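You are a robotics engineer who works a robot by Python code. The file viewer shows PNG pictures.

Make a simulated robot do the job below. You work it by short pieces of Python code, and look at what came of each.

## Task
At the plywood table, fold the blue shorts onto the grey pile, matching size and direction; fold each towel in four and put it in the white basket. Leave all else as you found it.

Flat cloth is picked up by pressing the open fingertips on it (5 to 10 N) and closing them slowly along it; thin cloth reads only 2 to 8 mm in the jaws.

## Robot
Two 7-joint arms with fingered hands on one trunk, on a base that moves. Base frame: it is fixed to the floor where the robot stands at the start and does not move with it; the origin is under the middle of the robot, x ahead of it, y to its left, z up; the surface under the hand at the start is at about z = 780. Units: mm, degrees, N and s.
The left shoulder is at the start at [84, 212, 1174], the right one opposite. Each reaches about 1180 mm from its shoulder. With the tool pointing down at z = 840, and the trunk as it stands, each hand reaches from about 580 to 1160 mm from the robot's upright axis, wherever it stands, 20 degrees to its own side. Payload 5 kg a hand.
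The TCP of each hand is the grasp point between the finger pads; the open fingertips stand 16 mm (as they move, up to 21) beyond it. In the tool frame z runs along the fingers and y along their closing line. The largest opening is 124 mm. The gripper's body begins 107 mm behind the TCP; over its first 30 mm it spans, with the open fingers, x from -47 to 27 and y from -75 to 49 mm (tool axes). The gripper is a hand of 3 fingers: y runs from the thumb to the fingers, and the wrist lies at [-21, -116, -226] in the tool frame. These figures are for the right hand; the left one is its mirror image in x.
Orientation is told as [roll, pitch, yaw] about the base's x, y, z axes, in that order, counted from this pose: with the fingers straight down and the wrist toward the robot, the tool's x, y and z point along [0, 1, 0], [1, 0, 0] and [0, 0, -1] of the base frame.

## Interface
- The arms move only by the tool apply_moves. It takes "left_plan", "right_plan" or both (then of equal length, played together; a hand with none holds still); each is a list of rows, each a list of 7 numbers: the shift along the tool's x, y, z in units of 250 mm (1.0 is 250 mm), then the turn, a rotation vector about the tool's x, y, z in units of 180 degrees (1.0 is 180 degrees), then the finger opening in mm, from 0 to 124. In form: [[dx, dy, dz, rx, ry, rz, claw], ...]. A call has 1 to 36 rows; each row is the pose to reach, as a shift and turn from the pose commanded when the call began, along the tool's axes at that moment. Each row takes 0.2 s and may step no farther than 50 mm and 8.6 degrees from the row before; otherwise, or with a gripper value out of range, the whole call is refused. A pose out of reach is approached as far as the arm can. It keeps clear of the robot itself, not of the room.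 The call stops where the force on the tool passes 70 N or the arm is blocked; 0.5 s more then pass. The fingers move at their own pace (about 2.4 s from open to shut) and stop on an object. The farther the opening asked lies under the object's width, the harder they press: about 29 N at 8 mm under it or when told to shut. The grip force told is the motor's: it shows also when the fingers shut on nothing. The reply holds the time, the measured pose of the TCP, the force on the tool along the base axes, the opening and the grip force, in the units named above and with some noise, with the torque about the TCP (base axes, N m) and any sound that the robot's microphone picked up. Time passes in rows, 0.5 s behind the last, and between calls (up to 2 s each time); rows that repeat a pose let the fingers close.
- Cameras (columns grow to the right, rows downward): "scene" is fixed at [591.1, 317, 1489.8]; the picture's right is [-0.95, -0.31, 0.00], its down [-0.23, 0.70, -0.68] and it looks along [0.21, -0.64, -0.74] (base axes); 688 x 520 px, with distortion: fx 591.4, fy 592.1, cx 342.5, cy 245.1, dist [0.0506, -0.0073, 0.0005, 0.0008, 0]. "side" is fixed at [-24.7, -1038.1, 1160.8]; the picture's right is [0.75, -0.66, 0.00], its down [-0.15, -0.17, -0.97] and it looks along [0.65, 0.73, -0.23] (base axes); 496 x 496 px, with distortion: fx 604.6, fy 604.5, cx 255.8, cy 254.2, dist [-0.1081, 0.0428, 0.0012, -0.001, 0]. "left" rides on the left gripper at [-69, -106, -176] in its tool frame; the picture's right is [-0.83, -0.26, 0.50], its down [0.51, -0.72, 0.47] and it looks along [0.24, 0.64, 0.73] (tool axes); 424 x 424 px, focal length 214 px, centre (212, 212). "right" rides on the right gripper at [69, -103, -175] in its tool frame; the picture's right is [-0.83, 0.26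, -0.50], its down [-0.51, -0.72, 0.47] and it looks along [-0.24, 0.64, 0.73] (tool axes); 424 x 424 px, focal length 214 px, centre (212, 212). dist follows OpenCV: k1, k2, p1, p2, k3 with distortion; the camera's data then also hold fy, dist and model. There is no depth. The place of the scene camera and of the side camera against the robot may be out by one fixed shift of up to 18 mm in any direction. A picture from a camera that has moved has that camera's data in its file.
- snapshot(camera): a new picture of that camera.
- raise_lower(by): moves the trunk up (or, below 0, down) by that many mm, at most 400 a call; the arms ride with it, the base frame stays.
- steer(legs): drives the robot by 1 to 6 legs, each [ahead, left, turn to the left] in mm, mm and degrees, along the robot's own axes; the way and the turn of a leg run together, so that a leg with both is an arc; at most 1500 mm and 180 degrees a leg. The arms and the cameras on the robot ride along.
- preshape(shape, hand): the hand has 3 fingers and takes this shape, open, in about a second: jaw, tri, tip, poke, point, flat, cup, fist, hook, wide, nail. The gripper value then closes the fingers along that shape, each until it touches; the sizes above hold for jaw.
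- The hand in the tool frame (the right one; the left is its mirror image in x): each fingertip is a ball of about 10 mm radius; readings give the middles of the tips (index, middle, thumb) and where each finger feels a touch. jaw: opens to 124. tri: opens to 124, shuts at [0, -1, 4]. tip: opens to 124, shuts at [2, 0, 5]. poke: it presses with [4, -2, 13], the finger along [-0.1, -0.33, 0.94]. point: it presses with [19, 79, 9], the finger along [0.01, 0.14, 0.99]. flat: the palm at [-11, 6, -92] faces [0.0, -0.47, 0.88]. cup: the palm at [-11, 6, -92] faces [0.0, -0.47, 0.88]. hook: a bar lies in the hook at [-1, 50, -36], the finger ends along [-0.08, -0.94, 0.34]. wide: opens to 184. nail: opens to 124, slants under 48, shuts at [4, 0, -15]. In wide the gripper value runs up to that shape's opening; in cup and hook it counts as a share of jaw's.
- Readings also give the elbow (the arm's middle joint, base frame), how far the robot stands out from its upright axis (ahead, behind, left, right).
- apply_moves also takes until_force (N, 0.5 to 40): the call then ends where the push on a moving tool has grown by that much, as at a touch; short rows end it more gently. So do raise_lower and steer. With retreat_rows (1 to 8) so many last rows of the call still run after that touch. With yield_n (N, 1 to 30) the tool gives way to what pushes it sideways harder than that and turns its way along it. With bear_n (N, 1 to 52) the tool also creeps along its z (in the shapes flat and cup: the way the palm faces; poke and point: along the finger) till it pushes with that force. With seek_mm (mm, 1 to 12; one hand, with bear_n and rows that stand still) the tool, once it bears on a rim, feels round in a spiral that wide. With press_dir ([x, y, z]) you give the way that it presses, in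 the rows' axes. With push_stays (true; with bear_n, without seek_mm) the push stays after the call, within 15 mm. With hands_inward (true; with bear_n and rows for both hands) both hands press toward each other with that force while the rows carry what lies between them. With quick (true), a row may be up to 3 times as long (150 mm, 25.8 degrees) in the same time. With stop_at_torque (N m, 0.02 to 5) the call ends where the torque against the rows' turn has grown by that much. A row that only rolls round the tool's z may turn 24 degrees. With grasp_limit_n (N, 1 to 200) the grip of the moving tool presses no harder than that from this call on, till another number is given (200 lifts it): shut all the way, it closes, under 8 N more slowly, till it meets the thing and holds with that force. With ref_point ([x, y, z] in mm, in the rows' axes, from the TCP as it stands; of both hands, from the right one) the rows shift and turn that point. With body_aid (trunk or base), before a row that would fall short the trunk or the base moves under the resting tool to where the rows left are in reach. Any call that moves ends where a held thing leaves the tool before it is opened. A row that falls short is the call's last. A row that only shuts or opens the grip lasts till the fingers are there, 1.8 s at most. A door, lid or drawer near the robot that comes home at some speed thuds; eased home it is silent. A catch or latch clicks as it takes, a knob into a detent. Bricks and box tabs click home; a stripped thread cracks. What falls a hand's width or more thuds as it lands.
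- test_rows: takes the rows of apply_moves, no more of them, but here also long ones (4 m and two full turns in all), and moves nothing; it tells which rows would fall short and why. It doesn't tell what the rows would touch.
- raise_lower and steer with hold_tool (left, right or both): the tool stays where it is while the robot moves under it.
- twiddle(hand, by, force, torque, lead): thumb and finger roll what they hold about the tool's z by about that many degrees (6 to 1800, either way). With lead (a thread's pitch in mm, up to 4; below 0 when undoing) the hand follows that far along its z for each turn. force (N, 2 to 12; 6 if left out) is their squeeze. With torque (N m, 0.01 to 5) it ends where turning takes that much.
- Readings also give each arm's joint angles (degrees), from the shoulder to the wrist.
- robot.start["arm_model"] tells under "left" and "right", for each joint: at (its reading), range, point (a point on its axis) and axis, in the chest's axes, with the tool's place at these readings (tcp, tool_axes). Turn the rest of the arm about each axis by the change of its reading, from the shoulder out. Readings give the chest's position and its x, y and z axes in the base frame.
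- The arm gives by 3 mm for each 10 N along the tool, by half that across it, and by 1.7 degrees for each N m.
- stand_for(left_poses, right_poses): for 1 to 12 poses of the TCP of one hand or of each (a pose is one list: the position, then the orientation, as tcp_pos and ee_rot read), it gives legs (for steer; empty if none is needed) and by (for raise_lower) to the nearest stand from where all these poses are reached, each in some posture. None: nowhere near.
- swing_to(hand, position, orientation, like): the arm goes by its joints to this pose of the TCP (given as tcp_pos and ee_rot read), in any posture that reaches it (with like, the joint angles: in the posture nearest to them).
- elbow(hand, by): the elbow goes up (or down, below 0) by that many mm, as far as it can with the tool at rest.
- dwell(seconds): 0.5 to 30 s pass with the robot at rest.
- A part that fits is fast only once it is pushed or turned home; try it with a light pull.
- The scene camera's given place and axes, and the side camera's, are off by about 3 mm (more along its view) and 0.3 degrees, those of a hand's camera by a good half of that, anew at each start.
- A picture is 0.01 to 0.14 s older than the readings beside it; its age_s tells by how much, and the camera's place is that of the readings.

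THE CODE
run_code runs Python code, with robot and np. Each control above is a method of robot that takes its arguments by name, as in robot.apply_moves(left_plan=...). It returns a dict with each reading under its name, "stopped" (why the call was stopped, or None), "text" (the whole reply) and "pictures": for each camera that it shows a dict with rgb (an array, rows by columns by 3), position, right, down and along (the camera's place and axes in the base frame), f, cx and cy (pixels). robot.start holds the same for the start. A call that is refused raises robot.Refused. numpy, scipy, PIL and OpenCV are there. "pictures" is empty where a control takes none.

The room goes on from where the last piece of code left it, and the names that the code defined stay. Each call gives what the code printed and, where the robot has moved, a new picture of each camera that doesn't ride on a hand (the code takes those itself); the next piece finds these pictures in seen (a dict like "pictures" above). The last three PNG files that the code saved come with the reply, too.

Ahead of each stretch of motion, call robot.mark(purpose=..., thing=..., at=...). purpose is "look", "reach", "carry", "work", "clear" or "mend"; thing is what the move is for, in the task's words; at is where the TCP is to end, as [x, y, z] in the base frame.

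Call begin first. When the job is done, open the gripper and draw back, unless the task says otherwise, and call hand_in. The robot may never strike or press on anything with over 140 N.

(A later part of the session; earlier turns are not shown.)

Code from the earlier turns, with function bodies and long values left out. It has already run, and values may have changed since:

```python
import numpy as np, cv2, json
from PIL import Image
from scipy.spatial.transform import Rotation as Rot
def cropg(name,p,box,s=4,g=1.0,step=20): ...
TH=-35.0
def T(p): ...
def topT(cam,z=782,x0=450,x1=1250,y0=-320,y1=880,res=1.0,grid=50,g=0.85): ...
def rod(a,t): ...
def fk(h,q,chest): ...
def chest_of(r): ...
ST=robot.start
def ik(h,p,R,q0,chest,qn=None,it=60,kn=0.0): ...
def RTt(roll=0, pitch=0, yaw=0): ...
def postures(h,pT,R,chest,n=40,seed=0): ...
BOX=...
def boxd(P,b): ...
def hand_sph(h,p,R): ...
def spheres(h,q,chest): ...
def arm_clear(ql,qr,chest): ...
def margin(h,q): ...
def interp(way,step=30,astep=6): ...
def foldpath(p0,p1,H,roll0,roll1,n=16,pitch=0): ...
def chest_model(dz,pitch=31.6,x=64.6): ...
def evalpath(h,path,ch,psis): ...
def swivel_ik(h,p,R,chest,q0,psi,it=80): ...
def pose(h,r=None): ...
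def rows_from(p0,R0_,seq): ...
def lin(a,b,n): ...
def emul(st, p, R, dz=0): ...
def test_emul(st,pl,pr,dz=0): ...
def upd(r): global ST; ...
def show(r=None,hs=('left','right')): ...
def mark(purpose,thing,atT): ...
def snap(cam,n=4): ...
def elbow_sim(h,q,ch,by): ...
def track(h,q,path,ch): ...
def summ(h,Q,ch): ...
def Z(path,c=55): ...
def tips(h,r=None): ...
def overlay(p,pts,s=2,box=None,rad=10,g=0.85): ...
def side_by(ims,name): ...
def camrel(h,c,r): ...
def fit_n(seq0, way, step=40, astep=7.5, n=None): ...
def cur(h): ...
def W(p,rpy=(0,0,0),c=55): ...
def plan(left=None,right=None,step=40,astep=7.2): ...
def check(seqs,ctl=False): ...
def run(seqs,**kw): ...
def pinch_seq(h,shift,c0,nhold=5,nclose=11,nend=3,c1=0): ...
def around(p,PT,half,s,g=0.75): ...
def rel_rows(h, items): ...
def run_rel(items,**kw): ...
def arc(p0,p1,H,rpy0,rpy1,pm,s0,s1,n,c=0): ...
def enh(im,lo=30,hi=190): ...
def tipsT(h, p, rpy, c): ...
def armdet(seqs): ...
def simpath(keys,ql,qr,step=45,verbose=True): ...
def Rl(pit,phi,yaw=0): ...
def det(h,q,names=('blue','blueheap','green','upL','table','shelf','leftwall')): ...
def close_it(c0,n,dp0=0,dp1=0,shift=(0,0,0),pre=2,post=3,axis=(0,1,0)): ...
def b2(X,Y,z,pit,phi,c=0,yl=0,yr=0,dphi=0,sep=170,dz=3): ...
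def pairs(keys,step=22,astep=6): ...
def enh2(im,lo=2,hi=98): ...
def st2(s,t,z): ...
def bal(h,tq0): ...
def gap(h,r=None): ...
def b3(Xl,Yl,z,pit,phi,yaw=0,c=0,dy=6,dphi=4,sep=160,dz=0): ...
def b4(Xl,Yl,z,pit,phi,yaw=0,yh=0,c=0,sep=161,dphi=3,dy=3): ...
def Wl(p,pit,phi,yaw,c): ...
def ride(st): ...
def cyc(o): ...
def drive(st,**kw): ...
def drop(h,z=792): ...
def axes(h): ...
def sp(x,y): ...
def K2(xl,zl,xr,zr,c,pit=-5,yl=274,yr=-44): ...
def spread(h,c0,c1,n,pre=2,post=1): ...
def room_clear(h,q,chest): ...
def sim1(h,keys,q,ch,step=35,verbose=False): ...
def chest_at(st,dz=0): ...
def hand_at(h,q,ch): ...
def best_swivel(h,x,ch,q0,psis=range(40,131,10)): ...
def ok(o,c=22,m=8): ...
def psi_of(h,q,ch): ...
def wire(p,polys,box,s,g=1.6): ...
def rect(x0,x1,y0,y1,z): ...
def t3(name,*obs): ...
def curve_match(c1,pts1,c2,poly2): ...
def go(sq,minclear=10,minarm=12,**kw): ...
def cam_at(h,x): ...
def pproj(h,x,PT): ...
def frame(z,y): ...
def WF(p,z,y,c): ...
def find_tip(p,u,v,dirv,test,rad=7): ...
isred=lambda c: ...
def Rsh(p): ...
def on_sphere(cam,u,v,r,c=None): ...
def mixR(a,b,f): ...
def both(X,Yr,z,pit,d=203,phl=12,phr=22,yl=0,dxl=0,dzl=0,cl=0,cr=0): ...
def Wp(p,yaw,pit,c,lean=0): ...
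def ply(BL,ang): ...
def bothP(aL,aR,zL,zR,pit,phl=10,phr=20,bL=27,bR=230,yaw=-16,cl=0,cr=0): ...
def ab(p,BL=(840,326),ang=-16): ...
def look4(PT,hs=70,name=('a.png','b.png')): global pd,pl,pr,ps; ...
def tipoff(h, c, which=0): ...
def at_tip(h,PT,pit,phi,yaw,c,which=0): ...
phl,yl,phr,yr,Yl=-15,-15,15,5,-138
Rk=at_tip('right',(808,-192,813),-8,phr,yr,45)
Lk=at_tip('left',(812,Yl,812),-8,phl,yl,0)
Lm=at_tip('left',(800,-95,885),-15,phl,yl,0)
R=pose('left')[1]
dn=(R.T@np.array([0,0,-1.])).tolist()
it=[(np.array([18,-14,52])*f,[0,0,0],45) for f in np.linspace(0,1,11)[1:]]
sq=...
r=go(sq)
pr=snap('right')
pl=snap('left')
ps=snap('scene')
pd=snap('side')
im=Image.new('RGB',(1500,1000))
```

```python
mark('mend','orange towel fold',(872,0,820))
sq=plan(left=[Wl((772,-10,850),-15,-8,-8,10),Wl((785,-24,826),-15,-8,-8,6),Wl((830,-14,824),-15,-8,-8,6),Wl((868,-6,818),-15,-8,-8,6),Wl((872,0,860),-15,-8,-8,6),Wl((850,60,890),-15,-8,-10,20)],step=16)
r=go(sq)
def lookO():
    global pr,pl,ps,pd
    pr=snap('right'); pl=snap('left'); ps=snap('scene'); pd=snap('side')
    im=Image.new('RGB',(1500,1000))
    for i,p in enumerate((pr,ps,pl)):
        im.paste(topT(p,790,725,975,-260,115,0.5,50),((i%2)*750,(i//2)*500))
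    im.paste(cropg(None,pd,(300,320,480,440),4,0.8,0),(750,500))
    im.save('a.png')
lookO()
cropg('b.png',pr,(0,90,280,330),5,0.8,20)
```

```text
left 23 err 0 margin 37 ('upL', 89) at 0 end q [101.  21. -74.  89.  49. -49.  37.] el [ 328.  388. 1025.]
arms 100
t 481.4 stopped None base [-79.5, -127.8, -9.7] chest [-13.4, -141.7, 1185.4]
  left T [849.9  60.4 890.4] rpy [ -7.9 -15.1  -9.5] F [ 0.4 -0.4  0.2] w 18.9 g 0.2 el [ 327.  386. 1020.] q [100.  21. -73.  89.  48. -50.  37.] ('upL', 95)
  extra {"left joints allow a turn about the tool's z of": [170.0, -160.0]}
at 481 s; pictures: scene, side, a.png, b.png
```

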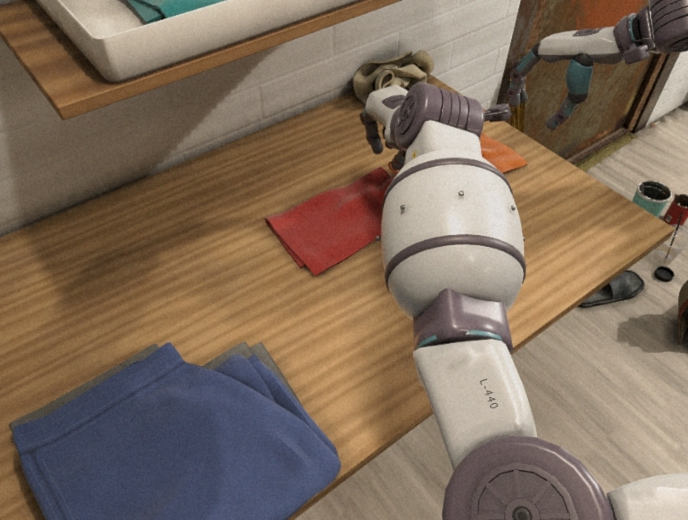

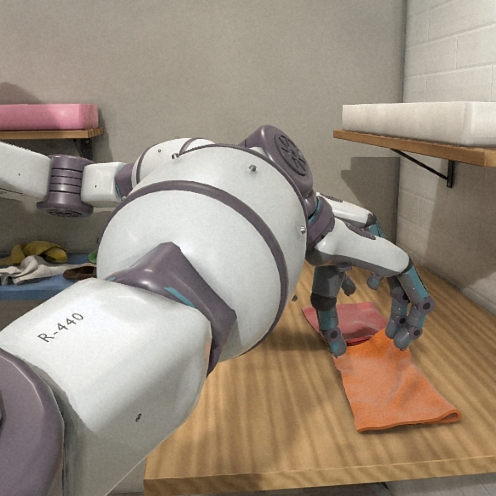

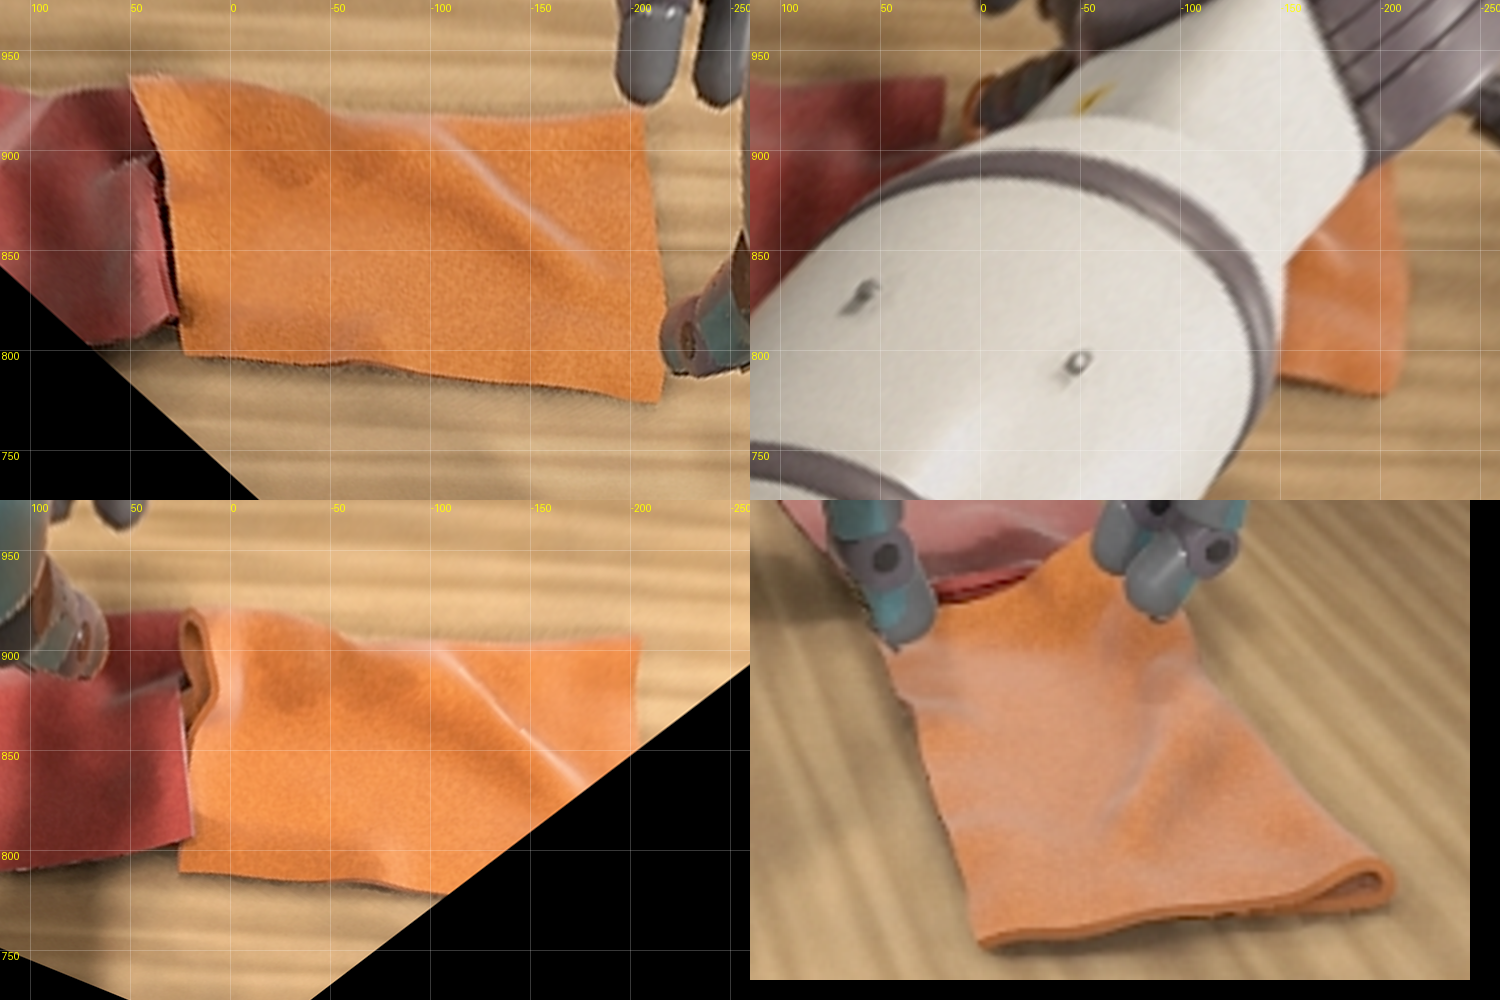

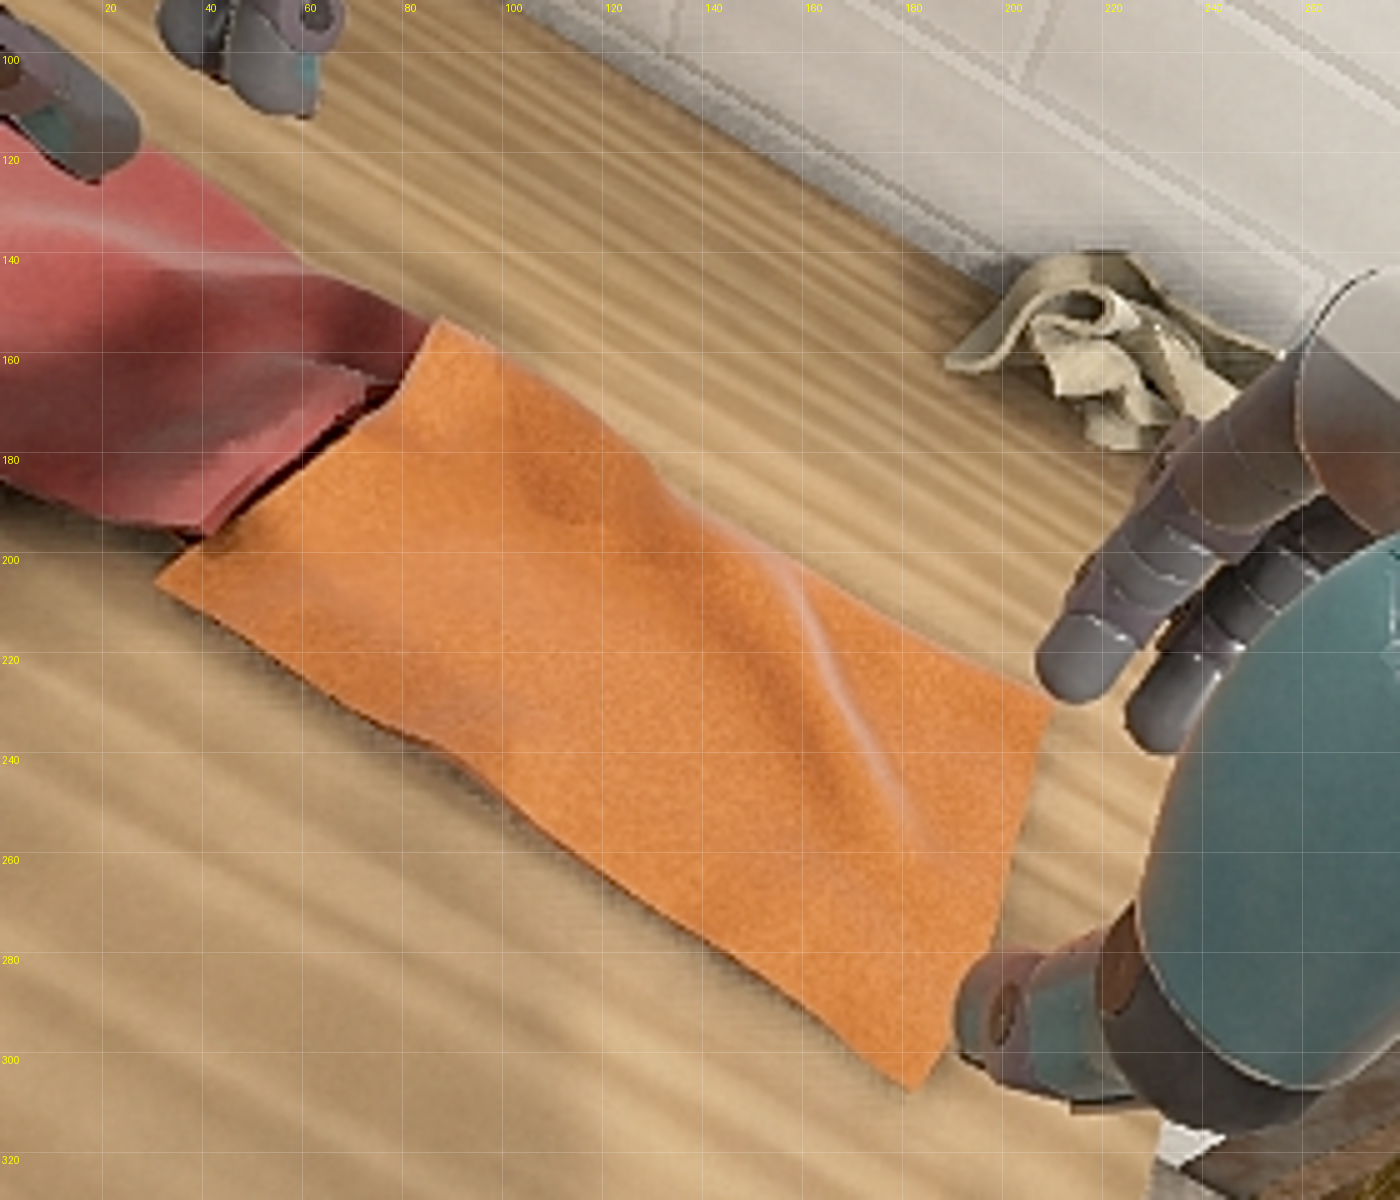

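```python
im=Image.new('RGB',(1400,1100))
im.paste(topT(pl,788,740,990,-260,340,0.45,50),(0,0)); im.paste(topT(ps,788,740,990,-260,340,0.45,50),(0,555))
im.save('a.png')
Image.fromarray(np.asarray(pl['rgb']).astype(np.uint8)).resize((1272,1272),Image.BICUBIC).save('b.png')
print([ (j['range']) for j in robot.start['arm_model']['right']['joints']] if 'joints' in robot.start['arm_model']['right'] else robot.start['arm_model']['right'])
```

```text
{'at': [18.89, 112.5, -0.65, 126.45, 65.98, -40.19, 58.3], 'range': [[-66.0, 170.0], [-23.0, 147.0], [-147.0, 147.0], [2.0, 144.0], [-164.0, 164.0], [-115.0, 115.0], [-172.0, 172.0]], 'point': [[20.0, -128.0, 0.0], [20.0, -211.7, 0.0], [2.2, -344.3, 51.9], [-5.2, -653.9, 184.4], [129.8, -603.6, 206.9], [381.3, -439.8, 218.1], [432.5, -440.1, 198.1]], 'axis': [[0.0, -1.0, 0.0], [-0.9461, 0.0, -0.3238], [-0.1239, -0.9239, 0.362], [-0.2884, 0.3826, 0.8778], [0.8374, 0.5454, 0.0374], [0.3068, -0.5255, 0.7935], [0.9316, -0.0047, -0.3634]], 'slides': [False, False, False, False, False, False, False], 'tcp': [598.4, -419.7, 87.0], 'tool_axes': [[0.0045, 1.0, -0.0016], [0.8509, -0.003, 0.5254], [0.5254, -0.0037, -0.8509]]}
at 481 s; pictures: a.png, b.png
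```

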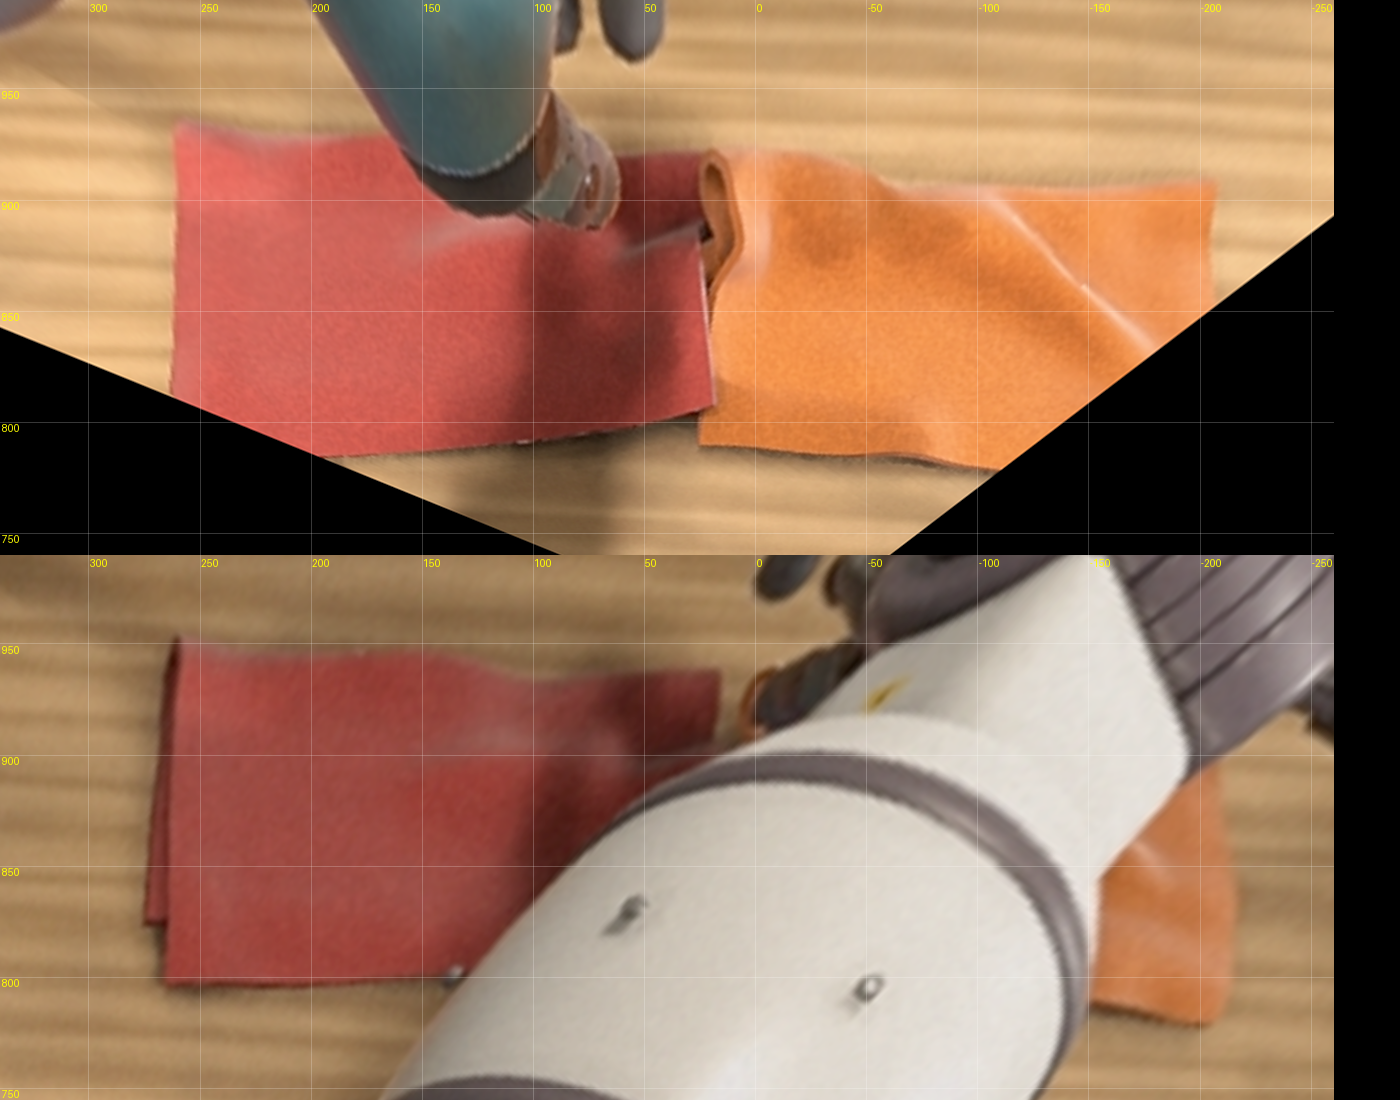

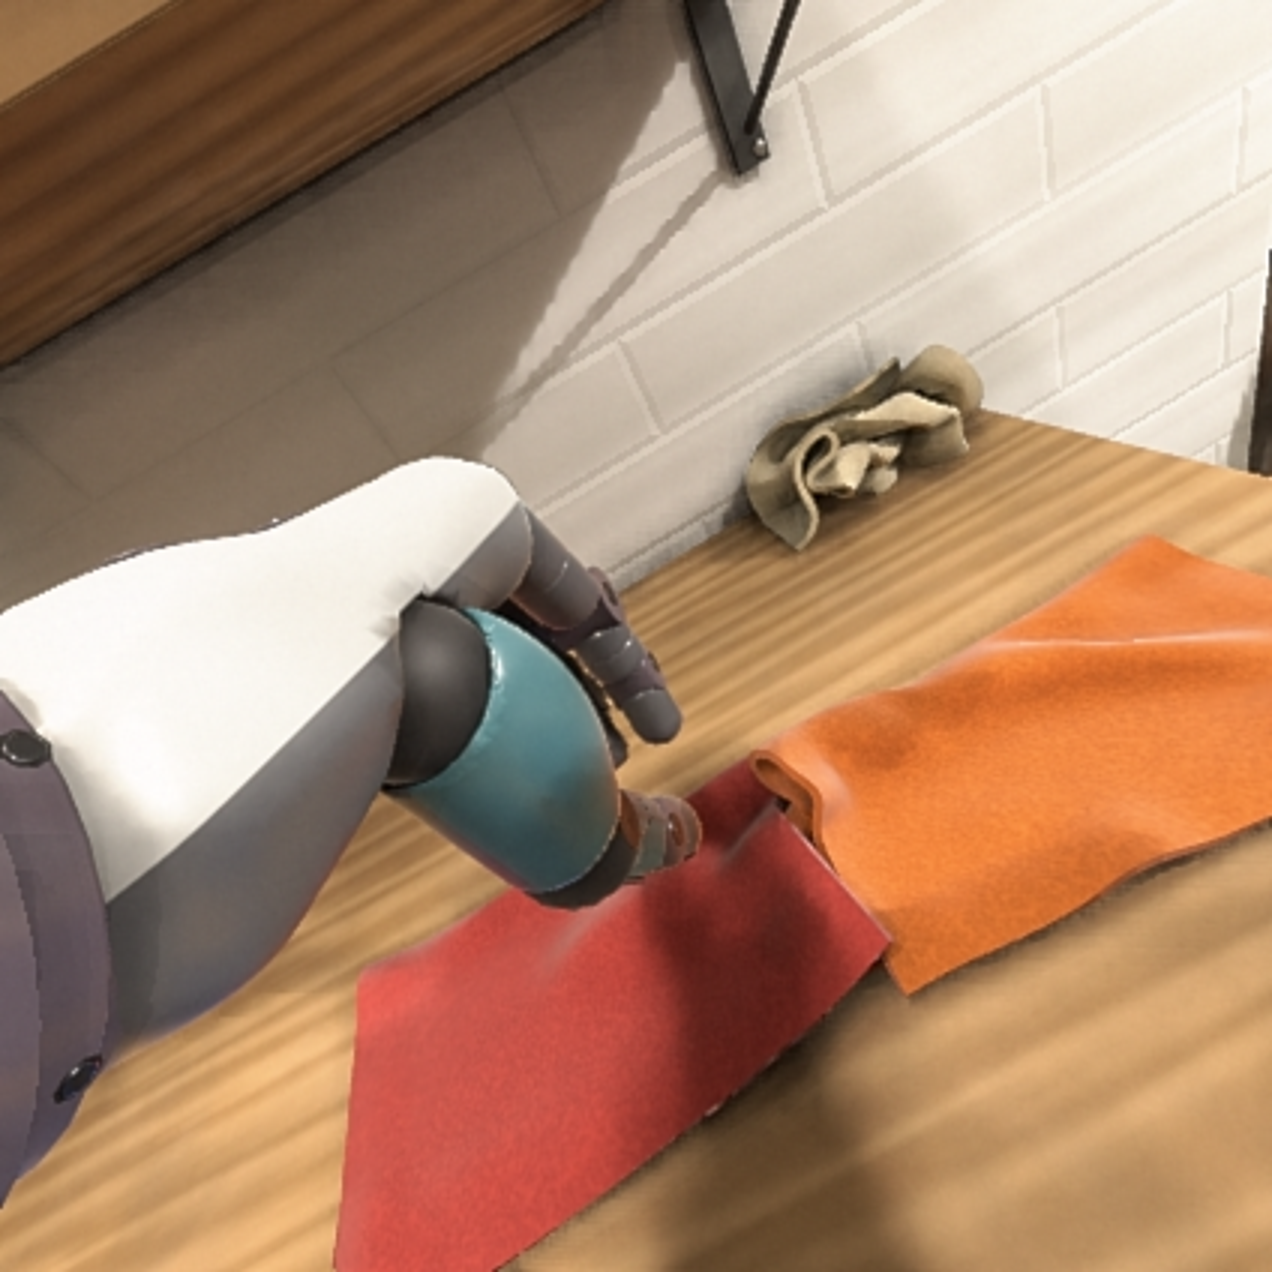

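```python
def PR(X,Yc,z,D,pit,lean=8,cl=0,cr=0,dxl=-3,dzl=0,yl=-89,yr=87):
    return (Wl((X+dxl,Yc+D/2,z+dzl),pit,lean,yl,cl),Wl((X,Yc-D/2,z),pit,-lean,yr,cr))
def keysPair(lean=8,Y0=38,Xb=1035):
    return [(Wl((862,143,800),-4,lean,-89,70),Wl((855,-90,800),-4,-lean,87,70)),
      (Wl((862,118,800),-4,lean,-89,0),Wl((855,-65,800),-4,-lean,87,0)),
      PR(820,28,880,110,-22,lean),PR(780,28,1000,100,-25,lean),PR(790,30,1200,100,-25,lean),PR(830,32,1310,100,-25,lean),
      PR(Xb,Y0,1300,90,-28,lean),PR(Xb,Y0,1225,80,-30,lean),PR(Xb,Y0,1168,170,-22,lean),PR(Xb,Y0,1215,230,-15,lean,45,45)]
def dense(keys,step=45):
    s=[keys[0]]; idx=[0]
    for a,b in zip(keys,keys[1:]):
        n=int(max(2,np.linalg.norm(b[0]-a[0])/step,np.degrees(Rot.from_matrix(b[1]@a[1].T).magnitude())/10)); s+=lin(a,b,n); idx.append(len(s)-1)
    return s,idx
qseed={'left':np.array([100,60,-60,80,90,-20,-30.]),'right':np.array([100,60,-60,80,90,-20,-30.])}
import time; t0=time.time()
K=keysPair()
res={}
for st in [(170,0,0),(170,-50,0),(170,30,0),(150,-80,10),(150,-110,25),(120,0,0),(200,20,0),(160,-30,8)]:
    c=chest_at(st); print('== stance',st)
    for hi,h in enumerate(('left','right')):
        s,idx=dense([k[hi] for k in K])
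        for psi,cl,mg,ez,q in best_swivel(h,s[0],c,qseed[h],psis=(60,80,100,120)):
            Q,e=track(h,q,s,c); cls=[room_clear(h,x,c) for x in Q]; i=int(np.argmin([x[1] for x in cls]))
            print('  ',h,psi,'start clr',cl,'err',round(e),'mg',min(margin(h,x) for x in Q),cls[i],'at',i,'/',len(Q),'elz',[int(T(fk(h,Q[j],c)[2][3])[2]) for j in (0,idx[5],idx[8])],'q0',q.round())
print(time.time()-t0)
```

```text
.  -58.]
   left 120 start clr 45 err 0 mg 1 ('upL', 0) at 6 / 23 elz [1254, 1380, 1303] q0 [ 139.   48. -134.  105.  140.  -26.  -76.]
   right 60 start clr 71 err 0 mg 21 ('bright', -2) at 20 / 23 elz [921, 1122, 1086] q0 [ 75.  42. -47. 107.  81. -69. -43.]
   right 80 start clr 71 err 0 mg 21 ('bright', -2) at 20 / 23 elz [1030, 1205, 1150] q0 [ 94.  50. -74. 107.  91. -52. -42.]
   right 100 start clr 71 err 0 mg 21 ('bright', -2) at 20 / 23 elz [1147, 1301, 1231] q0 [ 118.   50. -106.  107.  105.  -36.  -45.]
   right 120 start clr 71 err 0 mg 5 ('bright', -2) at 20 / 23 elz [1256, 1387, 1306] q0 [ 138.   42. -133.  107.  130.  -21.  -61.]
== stance (170, -50, 0)
   left 60 start clr 22 err 0 mg 19 ('bfront', -16) at 20 / 23 elz [925, 1111, 1089] q0 [ 68.  48. -37. 104.  88. -74. -56.]
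   left 80 start clr 39 err 0 mg 24 ('upL', -12) at 6 / 23 elz [1032, 1183, 1143] q0 [ 88.  58. -66. 104. 101. -57. -58.]
   left 100 start clr 43 err 0 mg 18 ('upL', -16) at 6 / 23 elz [1146, 1279, 1232] q0 [ 117.   59. -104.  104.  117.  -42.  -64.]
   left 120 start clr 45 err 0 mg 1 ('upL', 3) at 6 / 23 elz [1253, 1372, 1296] q0 [ 141.   52. -136.  104.  143.  -29.  -82.]
   right 60 start clr 71 err 0 mg 22 ('bright', -2) at 20 / 23 elz [921, 1128, 1089] q0 [ 78.  39. -52. 107.  78. -67. -38.]
   right 80 start clr 71 err 0 mg 22 ('bright', -2) at 20 / 23 elz [1030, 1214, 1152] q0 [ 97.  46. -77. 107.  88. -51. -36.]
   right 100 start clr 71 err 0 mg 22 ('bright', -2) at 20 / 23 elz [1147, 1307, 1227] q0 [ 119.   45. -106.  107.  100.  -34.  -37.]
   right 120 start clr 71 err 0 mg 11 ('bright', -2) at 20 / 23 elz [1256, 1387, 1295] q0 [ 137.   38. -131.  107.  124.  -18.  -52.]
== stance (170, 30, 0)
   left 60 start clr 15 err 0 mg 22 ('bfront', -23) at 20 / 23 elz [923, 1118, 1087] q0 [ 74.  44. -44. 105.  84. -70. -48.]
   left 80 start clr 30 err 0 mg 22 ('upL', -5) at 6 / 23 elz [1031, 1198, 1148] q0 [ 93.  52. -72. 105.  95. -54. -48.]
   left 100 start clr 37 err 0 mg 22 ('upL', -4) at 6 / 23 elz [1146, 1294, 1232] q0 [ 118.   53. -105.  105.  110.  -38.  -53.]
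   left 120 start clr 45 err 0 mg 1 ('upL', 10) at 6 / 23 elz [1255, 1384, 1308] q0 [ 139.   45. -133.  105.  137.  -24.  -71.]
   right 60 start clr 71 err 0 mg 22 ('bright', -2) at 20 / 23 elz [921, 1118, 1085] q0 [ 73.  44. -44. 107.  82. -70. -46.]
   right 80 start clr 71 err 0 mg 22 ('bright', -2) at 20 / 23 elz [1030, 1199, 1148] q0 [ 93.  53. -72. 107.  93. -53. -45.]
   right 100 start clr 71 err 0 mg 22 ('bright', -2) at 20 / 23 elz [1147, 1297, 1232] q0 [ 118.   53. -105.  107.  108.  -37.  -50.]
   right 120 start clr 71 err 0 mg 2 ('bright', -2) at 20 / 23 elz [1256, 1385, 1312] q0 [ 139.   45. -134.  107.  134.  -22.  -67.]
== stance (150, -80, 10)
   left 60 start clr 42 err 0 mg 19 ('bfront', 9) at 20 / 23 elz [939, 1137, 1138] q0 [ 81.  39. -50.  93.  91. -75. -62.]
   left 80 start clr 34 err 0 mg 26 ('upL', -27) at 7 / 23 elz [1038, 1213, 1184] q0 [ 98.  45. -75.  93. 105. -60. -64.]
   left 100 start clr 32 err 0 mg 14 ('upL', -43) at 6 / 23 elz [1142, 1300, 1245] q0 [ 118.   45. -104.   93.  123.  -46.  -72.]
   left 120 start clr 45 err 0 mg 1 ('upL', -5) at 6 / 23 elz [1241, 1372, 1284] q0 [ 135.   39. -130.   93.  149.  -35.  -88.]
   right 60 start clr 71 err 0 mg 20 ('bright', -2) at 20 / 23 elz [918, 1114, 1073] q0 [ 71.  46. -43. 109.  76. -67. -36.]
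   right 80 start clr 71 err 0 mg 20 ('bright', -2) at 20 / 23 elz [1029, 1195, 1137] q0 [ 91.  54. -71. 109.  85. -50. -33.]
   right 100 start clr 71 err 0 mg 20 ('bright', -2) at 20 / 23 elz [1147, 1296, 1225] q0 [ 118.   55. -105.  109.   96.  -33.  -33.]
   right 120 start clr 71 err 0 mg 8 ('bright', -2) at 20 / 23 elz [1259, 1377, 1295] q0 [ 140.   47. -135.  109.  118.  -17.  -44.]
== stance (150, -110, 25)
   left 60 start clr 45 err 20 mg 6 ('bfront', 35) at 20 / 23 elz [958, 1168, 1221] q0 [ 91.  23. -61.  81.  94. -76. -69.]
   left 80 start clr 45 err 334 mg 1 ('upL', -20) at 7 / 23 elz [1045, 1240, 1303] q0 [104.  27. -82.  81. 109. -63. -72.]
   left 100 start clr 44 err 22 mg 6 ('upL', -37) at 6 / 23 elz [1137, 1319, 1256] q0 [ 118.   26. -104.   81.  129.  -51.  -79.]
   left 120 start clr 45 err 320 mg 1 ('bfront', -7) at 20 / 23 elz [1224, 1363, 1235] q0 [ 130.   21. -124.   81.  153.  -42.  -94.]
   right 60 start clr 71 err 0 mg 13 ('bright', -2) at 20 / 23 elz [909, 1091, 1041] q0 [ 49.  54. -18. 116.  74. -67. -32.]
   right 80 start clr 71 err 0 mg 13 ('bright', -2) at 20 / 23 elz [1025, 1139, 1084] q0 [ 67.  68. -46. 116.  81. -50. -28.]
   right 100 start clr 71 err 0 mg 13 ('bright', -2) at 20 / 23 elz [1149, 1260, 1211] q0 [ 116.   73. -104.  116.   89.  -32.  -26.]
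   right 120 start clr 70 err 0 mg 1 ('bright', -2) at 20 / 23 elz [1254, 1321, 1278] q0 [ 150.   64. -146.  116.  101.  -17.  -29.]
== stance (120, 0, 0)
   left 60 start clr 31 err 0 mg 21 ('bfront', -2) at 20 / 23 elz [935, 1127, 1119] q0 [ 77.  43. -45.  97.  88. -72. -55.]
   left 80 start clr 17 err 0 mg 29 ('upL', -29) at 6 / 23 elz [1036, 1203, 1168] q0 [ 95.  51. -72.  97. 101. -56. -56.]
   left 100 start clr 21 err 0 mg 19 ('upL', -37) at 6 / 23 elz [1144, 1293, 1237] q0 [ 118.   51. -104.   97.  118.  -42.  -63.]
   left 120 start clr 45 err 0 mg 1 ('upL', -13) at 6 / 23 elz [1245, 1387, 1293] q0 [ 137.   44. -132.   97.  145.  -30.  -81.]
   right 60 start clr 71 err 0 mg 27 ('bright', -2) at 20 / 23 elz [932, 1133, 1116] q0 [ 79.  40. -49.  99.  83. -69. -47.]
   right 80 start clr 71 err 0 mg 29 ('bright', -2) at 20 / 23 elz [1035, 1213, 1168] q0 [ 97.  46. -75.  99.  95. -53. -47.]
   right 100 start clr 71 err 0 mg 24 ('bright', -2) at 20 / 23 elz [1144, 1304, 1236] q0 [ 118.   46. -104.   99.  111.  -38.  -52.]
   right 120 start clr 71 err 0 mg 1 ('bright', -2) at 20 / 23 elz [1247, 1395, 1305] q0 [ 136.   40. -130.   99.  139.  -25.  -70.]
== stance (200, 20, 0)
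   left 60 start clr 9 err 0 mg 18 ('bfront', -33) at 20 / 23 elz [917, 1111, 1072] q0 [ 70.  46. -42. 110.  83. -71. -47.]
   left 80 start clr 42 err 0 mg 18 ('bfront', -7) at 20 / 23 elz [1029, 1192, 1137] q0 [ 90.  55. -70. 110.  94. -54. -47.]
   left 100 start clr 45 err 0 mg 18 ('upL', 9) at 6 / 23 elz [1148, 1290, 1230] q0 [ 118.   56. -106.  110.  108.  -37.  -51.]
   left 120 start clr 45 err 0 mg 1 ('upL', 21) at 6 / 23 elz [1259, 1377, 1313] q0 [ 140.   48. -135.  110.  134.  -22.  -68.]
   right 60 start clr 71 err 0 mg 17 ('bright', -2) at 20 / 23 elz [915, 1114, 1071] q0 [ 70.  45. -44. 112.  81. -69. -43.]
   right 80 start clr 71 err 0 mg 17 ('bright', -2) at 20 / 23 elz [1028, 1197, 1139] q0 [ 91.  54. -72. 112.  90. -52. -41.]
   right 100 start clr 71 err 0 mg 17 ('bright', -2) at 20 / 23 elz [1148, 1297, 1230] q0 [ 118.   54. -106.  112.  103.  -35.  -44.]
   right 120 start clr 71 err 0 mg 6 ('bright', -2) at 20 / 23 elz [1261, 1379, 1307] q0 [ 140.   46. -135.  112.  127.  -20.  -60.]
== stance (160, -30, 8)
   left 60 start clr 30 err 0 mg 22 ('bfront', -2) at 20 / 23 elz [933, 1132, 1119] q0 [ 80.  39. -50.  98.  88. -72. -56.]
   left 80 start clr 25 err 0 mg 29 ('upL', -19) at 6 / 23 elz [1035, 1211, 1172] q0 [ 97.  46. -76.  98. 101. -57. -58.]
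   left 100 start clr 28 err 0 mg 17 ('upL', -29) at 6 / 23 elz [1144, 1301, 1241] q0 [ 118.   46. -104.   98.  118.  -42.  -64.]
   left 120 start clr 45 err 0 mg 1 ('upL', -5) at 6 / 23 elz [1246, 1385, 1293] q0 [ 136.   39. -130.   98.  145.  -30.  -82.]
   right 60 start clr 71 err 0 mg 19 ('bright', -2) at 20 / 23 elz [917, 1110, 1070] q0 [ 68.  47. -39. 110.  79. -68. -40.]
   right 80 start clr 71 err 0 mg 19 ('bright', -2) at 20 / 23 elz [1029, 1189, 1133] q0 [ 89.  57. -68. 110.  88. -51. -38.]
   right 100 start clr 71 err 0 mg 19 ('bright', -2) at 20 / 23 elz [1148, 1291, 1226] q0 [ 118.   58. -105.  110.  100.  -34.  -40.]
   right 120 start clr 71 err 0 mg 5 ('bright', -2) at 20 / 23 elz [1259, 1375, 1304] q0 [ 141.   50. -136.  110.  124.  -19.  -54.]
2.28983473777771
at 481 s; pictures: none, as the robot has not moved
```

```python
BOX['sidecam']=([520,-920,1100],[630,-810,1220])
def keysPair(lean=8,Y0=40,Xb=1035,Yl=28,Xl=790):
    return [(Wl((862,143,800),-4,lean,-89,70),Wl((855,-90,800),-4,-lean,87,70)),
      (Wl((862,118,800),-4,lean,-89,0),Wl((855,-65,800),-4,-lean,87,0)),
      PR(830,25,880,110,-20,lean),PR(Xl,Yl,960,100,-22,lean),PR(Xl+10,Yl,1200,100,-22,lean),PR(850,Yl,1310,100,-22,lean),
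      PR(Xb,Y0,1300,90,-25,lean),PR(Xb,Y0,1225,80,-28,lean),PR(Xb,Y0,1172,160,-15,lean),PR(Xb,Y0,1220,220,-12,lean,45,45)]
def clr(h,q,c,skip=('bright','bfloor')):
    P,r=spheres(h,q,c); PT=T(P); out={}
    for k,b in BOX.items():
        if k in skip: continue
        d=boxd(PT,b)-r
        if k in('table','bfloor'): d=d[:-2]
        out[k]=d.min()
    k=min(out,key=out.get); return k,round(out[k])
t0=time.time(); out=[]
for st in [(x,y,hd) for x in (175,) for y in (-100,-50,0,40) for hd in (-15,-8,0)]:
    c=chest_at(st)
    for Yl in (28,-40,-90):
        K=keysPair(Yl=Yl); row=[]
        for hi,h in enumerate(('left','right')):
            s,idx=dense([k[hi] for k in K],60); best=[]
            for psi,cl,mg,ez,q in best_swivel(h,s[0],c,qseed[h],psis=(70,85,100)):
                Q,e=track(h,q,s,c); cls=[clr(h,x,c) for x in Q]; i=int(np.argmin([x[1] for x in cls]))
                best.append((psi,round(e),min(margin(h,x) for x in Q),cls[i]))
            row.append(best)
        print(st,Yl,'L',row[0],'R',row[1])
print(time.time()-t0)
```

```text
(175, -100, -15) 28 L [(70, 0, 1, ('upL', 20)), (85, 0, 1, ('upL', -7)), (100, 0, 21, ('upL', -12))] R [(70, 0, 18, ('shelf', 60)), (85, 0, 21, ('shelf', 60)), (100, 0, 22, ('shelf', 60))]
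(175, -100, -15) -40 L [(70, 0, 14, ('bfront', -13)), (85, 0, 15, ('bfront', -10)), (100, 0, 18, ('upL', 26))] R [(70, 0, 19, ('shelf', 60)), (85, 0, 21, ('shelf', 60)), (100, 0, 23, ('shelf', 60))]
(175, -100, -15) -90 L [(70, 0, 13, ('bfront', -16)), (85, 0, 15, ('bfront', -10)), (100, 0, 16, ('upL', 28))] R [(70, 0, 19, ('shelf', 60)), (85, 0, 21, ('sidecam', 59)), (100, 0, 23, ('sidecam', 51))]
(175, -100, -8) 28 L [(70, 0, 15, ('bfront', -7)), (85, 0, 19, ('upL', -18)), (100, 0, 22, ('upL', -16))] R [(70, 0, 28, ('shelf', 60)), (85, 0, 29, ('shelf', 60)), (100, 0, 29, ('shelf', 60))]
(175, -100, -8) -40 L [(70, 0, 14, ('bfront', -9)), (85, 0, 20, ('bfront', 7)), (100, 0, 20, ('upL', 22))] R [(70, 0, 27, ('shelf', 60)), (85, 0, 27, ('shelf', 60)), (100, 0, 27, ('shelf', 60))]
(175, -100, -8) -90 L [(70, 0, 14, ('bfront', -10)), (85, 0, 19, ('bfront', 8)), (100, 0, 19, ('upL', 22))] R [(70, 0, 27, ('shelf', 60)), (85, 0, 27, ('sidecam', 49)), (100, 0, 27, ('sidecam', 42))]
(175, -100, 0) 28 L [(70, 0, 18, ('bfront', 6)), (85, 0, 25, ('upL', -21)), (100, 0, 18, ('upL', -20))] R [(70, 0, 24, ('shelf', 60)), (85, 0, 24, ('shelf', 60)), (100, 0, 24, ('shelf', 60))]
(175, -100, 0) -40 L [(70, 0, 18, ('bfront', 6)), (85, 0, 24, ('upL', 13)), (100, 0, 17, ('upL', 15))] R [(70, 0, 23, ('shelf', 60)), (85, 0, 23, ('shelf', 60)), (100, 0, 23, ('shelf', 60))]
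(175, -100, 0) -90 L [(70, 0, 18, ('bfront', 5)), (85, 0, 23, ('upL', 13)), (100, 0, 17, ('upL', 15))] R [(70, 0, 23, ('shelf', 60)), (85, 0, 23, ('sidecam', 41)), (100, 0, 23, ('sidecam', 36))]
(175, -50, -15) 28 L [(70, 0, 17, ('bfront', -16)), (85, 0, 1, ('upL', 2)), (100, 0, 18, ('upL', 1))] R [(70, 0, 22, ('shelf', 60)), (85, 0, 25, ('shelf', 60)), (100, 0, 27, ('shelf', 60))]
(175, -50, -15) -40 L [(70, 0, 15, ('bfront', -21)), (85, 0, 16, ('bfront', -13)), (100, 0, 16, ('upL', 38))] R [(70, 0, 23, ('shelf', 60)), (85, 0, 25, ('shelf', 60)), (100, 0, 27, ('shelf', 60))]
(175, -50, -15) -90 L [(70, 0, 15, ('bfront', -23)), (85, 0, 15, ('bfront', -13)), (100, 0, 15, ('upL', 38))] R [(70, 0, 23, ('shelf', 60)), (85, 0, 26, ('shelf', 60)), (100, 0, 26, ('shelf', 60))]
(175, -50, -8) 28 L [(70, 0, 18, ('bfront', -11)), (85, 0, 21, ('upL', -2)), (100, 0, 21, ('upL', 2))] R [(70, 0, 28, ('shelf', 60)), (85, 0, 28, ('shelf', 60)), (100, 0, 28, ('shelf', 60))]
(175, -50, -8) -40 L [(70, 0, 18, ('bfront', -13)), (85, 0, 19, ('bfront', 9)), (100, 0, 19, ('upL', 32))] R [(70, 0, 27, ('shelf', 60)), (85, 0, 27, ('shelf', 60)), (100, 0, 27, ('shelf', 60))]
(175, -50, -8) -90 L [(70, 0, 17, ('bfront', -14)), (85, 0, 19, ('bfront', 9)), (100, 0, 19, ('upL', 32))] R [(70, 0, 28, ('shelf', 60)), (85, 0, 28, ('shelf', 60)), (100, 0, 28, ('shelf', 60))]
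(175, -50, 0) 28 L [(70, 0, 21, ('bfront', 4)), (85, 0, 25, ('upL', -6)), (100, 0, 19, ('upL', -4))] R [(70, 0, 23, ('shelf', 60)), (85, 0, 23, ('shelf', 60)), (100, 0, 23, ('shelf', 60))]
(175, -50, 0) -40 L [(70, 0, 21, ('bfront', 3)), (85, 0, 23, ('upL', 19)), (100, 0, 19, ('upL', 22))] R [(70, 0, 23, ('shelf', 60)), (85, 0, 23, ('shelf', 60)), (100, 0, 23, ('shelf', 60))]
(175, -50, 0) -90 L [(70, 0, 21, ('bfront', 2)), (85, 0, 23, ('upL', 19)), (100, 0, 19, ('upL', 22))] R [(70, 0, 23, ('shelf', 60)), (85, 0, 23, ('shelf', 60)), (100, 0, 23, ('shelf', 60))]
(175, 0, -15) 28 L [(70, 0, 17, ('bfront', -23)), (85, 0, 17, ('bfront', -13)), (100, 0, 17, ('upL', 12))] R [(70, 0, 26, ('shelf', 60)), (85, 0, 29, ('shelf', 60)), (100, 0, 24, ('shelf', 60))]
(175, 0, -15) -40 L [(70, 0, 15, ('bfront', -26)), (85, 0, 15, ('bfront', -10)), (100, 0, 15, ('shelf', 40))] R [(70, 0, 27, ('shelf', 60)), (85, 0, 29, ('shelf', 60)), (100, 0, 24, ('shelf', 60))]
(175, 0, -15) -90 L [(70, 0, 15, ('bfront', -28)), (85, 0, 15, ('bfront', -10)), (100, 0, 15, ('shelf', 40))] R [(70, 0, 27, ('shelf', 60)), (85, 0, 29, ('shelf', 60)), (100, 0, 23, ('shelf', 60))]
(175, 0, -8) 28 L [(70, 0, 19, ('bfront', -14)), (85, 0, 19, ('upL', 3)), (100, 0, 19, ('upL', 6))] R [(70, 0, 27, ('shelf', 60)), (85, 0, 27, ('shelf', 60)), (100, 0, 26, ('shelf', 60))]
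(175, 0, -8) -40 L [(70, 0, 19, ('bfront', -15)), (85, 0, 19, ('bfront', 10)), (100, 0, 19, ('upL', 32))] R [(70, 0, 28, ('shelf', 60)), (85, 0, 28, ('shelf', 60)), (100, 0, 25, ('shelf', 60))]
(175, 0, -8) -90 L [(70, 0, 19, ('bfront', -16)), (85, 0, 19, ('bfront', 10)), (100, 0, 19, ('upL', 32))] R [(70, 0, 29, ('shelf', 60)), (85, 0, 29, ('shelf', 60)), (100, 0, 25, ('shelf', 60))]
(175, 0, 0) 28 L [(70, 0, 23, ('bfront', 2)), (85, 0, 23, ('upL', -7)), (100, 0, 21, ('upL', -4))] R [(70, 0, 23, ('shelf', 60)), (85, 0, 23, ('shelf', 60)), (100, 0, 23, ('shelf', 60))]
(175, 0, 0) -40 L [(70, 0, 23, ('bfront', 0)), (85, 0, 23, ('upL', 13)), (100, 0, 21, ('upL', 20))] R [(70, 0, 23, ('shelf', 60)), (85, 0, 23, ('shelf', 60)), (100, 0, 23, ('shelf', 60))]
(175, 0, 0) -90 L [(70, 0, 23, ('bfront', -1)), (85, 0, 23, ('upL', 13)), (100, 0, 22, ('upL', 20))] R [(70, 0, 25, ('shelf', 60)), (85, 0, 25, ('shelf', 60)), (100, 0, 25, ('shelf', 60))]
(175, 40, -15) 28 L [(70, 0, 16, ('bfront', -26)), (85, 0, 16, ('bfront', -8)), (100, 0, 16, ('upL', 30))] R [(70, 0, 29, ('shelf', 60)), (85, 0, 32, ('shelf', 60)), (100, 0, 22, ('shelf', 60))]
(175, 40, -15) -40 L [(70, 0, 15, ('bfront', -29)), (85, 0, 15, ('bfront', -7)), (100, 0, 15, ('shelf', 40))] R [(70, 0, 29, ('shelf', 60)), (85, 0, 32, ('shelf', 60)), (100, 0, 21, ('shelf', 60))]
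(175, 40, -15) -90 L [(70, 0, 16, ('bfront', -30)), (85, 0, 16, ('bfront', -7)), (100, 0, 16, ('shelf', 40))] R [(70, 0, 29, ('shelf', 60)), (85, 0, 32, ('shelf', 60)), (100, 0, 21, ('shelf', 60))]
(175, 40, -8) 28 L [(70, 0, 19, ('bfront', -15)), (85, 0, 19, ('bfront', 11)), (100, 0, 19, ('upL', 18))] R [(70, 0, 27, ('shelf', 60)), (85, 0, 27, ('shelf', 60)), (100, 0, 23, ('shelf', 60))]
(175, 40, -8) -40 L [(70, 0, 19, ('bfront', -16)), (85, 0, 19, ('bfront', 11)), (100, 0, 19, ('upL', 34))] R [(70, 0, 28, ('shelf', 60)), (85, 0, 28, ('shelf', 60)), (100, 0, 23, ('shelf', 60))]
(175, 40, -8) -90 L [(70, 0, 20, ('bfront', -17)), (85, 0, 20, ('bfront', 10)), (100, 0, 20, ('upL', 34))] R [(70, 0, 30, ('shelf', 60)), (85, 0, 30, ('shelf', 60)), (100, 0, 23, ('shelf', 60))]
(175, 40, 0) 28 L [(70, 0, 23, ('bfront', 0)), (85, 0, 23, ('upL', 6)), (100, 0, 23, ('upL', 5))] R [(70, 0, 23, ('shelf', 60)), (85, 0, 23, ('shelf', 60)), (100, 0, 23, ('shelf', 60))]
(175, 40, 0) -40 L [(70, 0, 23, ('bfront', -1)), (85, 0, 23, ('upL', 18)), (100, 0, 23, ('upL', 20))] R [(70, 0, 24, ('shelf', 60)), (85, 0, 24, ('shelf', 60)), (100, 0, 24, ('shelf', 60))]
(175, 40, 0) -90 L [(70, 0, 24, ('bfront', -3)), (85, 0, 24, ('upL', 18)), (100, 0, 24, ('upL', 20))] R [(70, 0, 26, ('shelf', 60)), (85, 0, 26, ('shelf', 60)), (100, 0, 25, ('shelf', 60))]
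6.807854652404785
at 481 s; pictures: none, as the robot has not moved
```

```python
def stance_now():
    x,y,hd=ST['robot x, y, heading']; p=T([x,y,0]); return np.array([p[0],p[1],hd-TH])
def sim_drive_hold(st,poses,qs,n=12,verbose=True):
    s0=stance_now(); st=np.array(st,float); Q={h:[] for h in poses}; q=dict(qs); worst={h:('',999) for h in poses}; mg={h:999 for h in poses}; ac=999
    for f in np.linspace(0,1,n+1)[1:]:
        c=chest_at(s0+(st-s0)*f)
        for h in poses:
            q[h],e,a,_=ik(h,poses[h][0],poses[h][1],q[h],c,it=25); cl=clr(h,q[h],c)
            if e>2: print('err',h,f,e)
            if cl[1]<worst[h][1]: worst[h]=cl+(round(f,2),)
            mg[h]=min(mg[h],margin(h,q[h]))
        if len(poses)==2: ac=min(ac,arm_clear(q['left'],q['right'],c))
    if verbose:
        for h in poses: print('  drive',h,worst[h],'mg',mg[h],'q',q[h].round(),'el',T(fk(h,q[h],c)[2][3]).round())
        print('  arms',ac)
    return q,c
S5=(175,0,-12)
c0=chest_of(ST)
for yawL,yawR in [(-10,5),(-30,30),(-45,50)]:
    print('yaw',yawL,yawR)
    HL=Wl((835,125,890),-10,0,yawL,50); HR=Wl((820,-130,890),-8,0,yawR,60)
    ql=sim1('left',[cur('left'),HL],ST['left_joint angles'],c0)[-1]; qr=sim1('right',[cur('right'),HR],ST['right_joint angles'],c0)[-1]
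    q,c=sim_drive_hold(S5,{'left':HL,'right':HR},{'left':ql,'right':qr})
    K=keysPair(Yl=-40)
    sim1('left',[HL,Wl((862,143,850),-4,8,-89,70),K[0][0]],q['left'],c)
    sim1('right',[HR,Wl((855,-90,850),-4,-8,87,70),K[0][1]],q['right'],c)
```

```text
yaw -10 5
  left 0 margin 44 ('upL', 61) at 2 end q [104.  25. -75.  90.  50. -56.  33.] el [ 316.  409. 1048.] [0, 2]
  right 0 margin 17 ('sidecam', 111) at 0 end q [ 70.  53. -35. 119.  27. -90.  60.] el [ 523. -554.  953.] [0, 2]
  drive left ('upL', -9, np.float64(0.58)) mg 6 q [ 90.  73. -69. 138.  33. -73.  73.] el [ 546.  592. 1097.]
  drive right ('shelf', 115, np.float64(0.08)) mg 17 q [ 78.  30. -53. 127.  26. -92.  49.] el [ 483. -507.  894.]
  arms 93
  left 0 margin 6 ('shelf', 7) at 9 end q [ 93.  73. -76. 112. 103. -45. -53.] el [ 550.  590. 1100.] [0, 9, 11]
  right 0 margin 17 ('shelf', 42) at 10 end q [ 86.  31. -62. 100.  83. -67. -45.] el [ 516. -515.  940.] [0, 10, 12]
yaw -30 30
  left 0 margin 44 ('upL', 47) at 2 end q [106.  25. -77.  83.  75. -48.   1.] el [ 316.  416. 1066.] [0, 2]
  right 0 margin 17 ('sidecam', 111) at 0 end q [ 67.  60. -33. 117.  44. -70.  38.] el [ 505. -601.  985.] [0, 3]
  drive left ('upL', -38, np.float64(0.58)) mg 9 q [ 94.  79. -73. 135.  44. -52.  51.] el [ 514.  614. 1126.]
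  drive right ('shelf', 112, np.float64(0.08)) mg 20 q [ 78.  35. -49. 124.  46. -76.  25.] el [ 461. -542.  912.]
  arms 169
  left 0 margin 9 ('shelf', 7) at 7 end q [ 95.  73. -79. 112. 104. -45. -53.] el [ 551.  590. 1103.] [0, 7, 9]
  right 0 margin 20 ('shelf', 42) at 7 end q [ 84.  30. -59. 100.  82. -69. -45.] el [ 513. -508.  927.] [0, 7, 9]
yaw -45 50
  left 0 margin 44 ('upL', 58) at 3 end q [106.  23. -75.  76.  93. -51. -26.] el [ 328.  403. 1063.] [0, 4]
  right 0 margin 17 ('shelf', 107) at 5 end q [ 68.  63. -34. 112.  63. -59.  12.] el [ 502. -616. 1004.] [0, 5]
  drive left ('upL', -41, np.float64(0.58)) mg 14 q [ 96.  81. -75. 130.  61. -41.  26.] el [ 504.  620. 1135.]
  drive right ('shelf', 107, np.float64(0.08)) mg 26 q [ 80.  37. -49. 118.  64. -70.   1.] el [ 462. -553.  927.]
  arms 152
  left 0 margin 14 ('shelf', 7) at 5 end q [ 95.  73. -78. 112. 104. -45. -53.] el [ 551.  590. 1103.] [0, 5, 7]
  right 0 margin 26 ('shelf', 42) at 4 end q [ 83.  29. -57. 100.  81. -70. -46.] el [ 511. -503.  919.] [0, 4, 6]
at 481 s; pictures: none, as the robot has not moved
```

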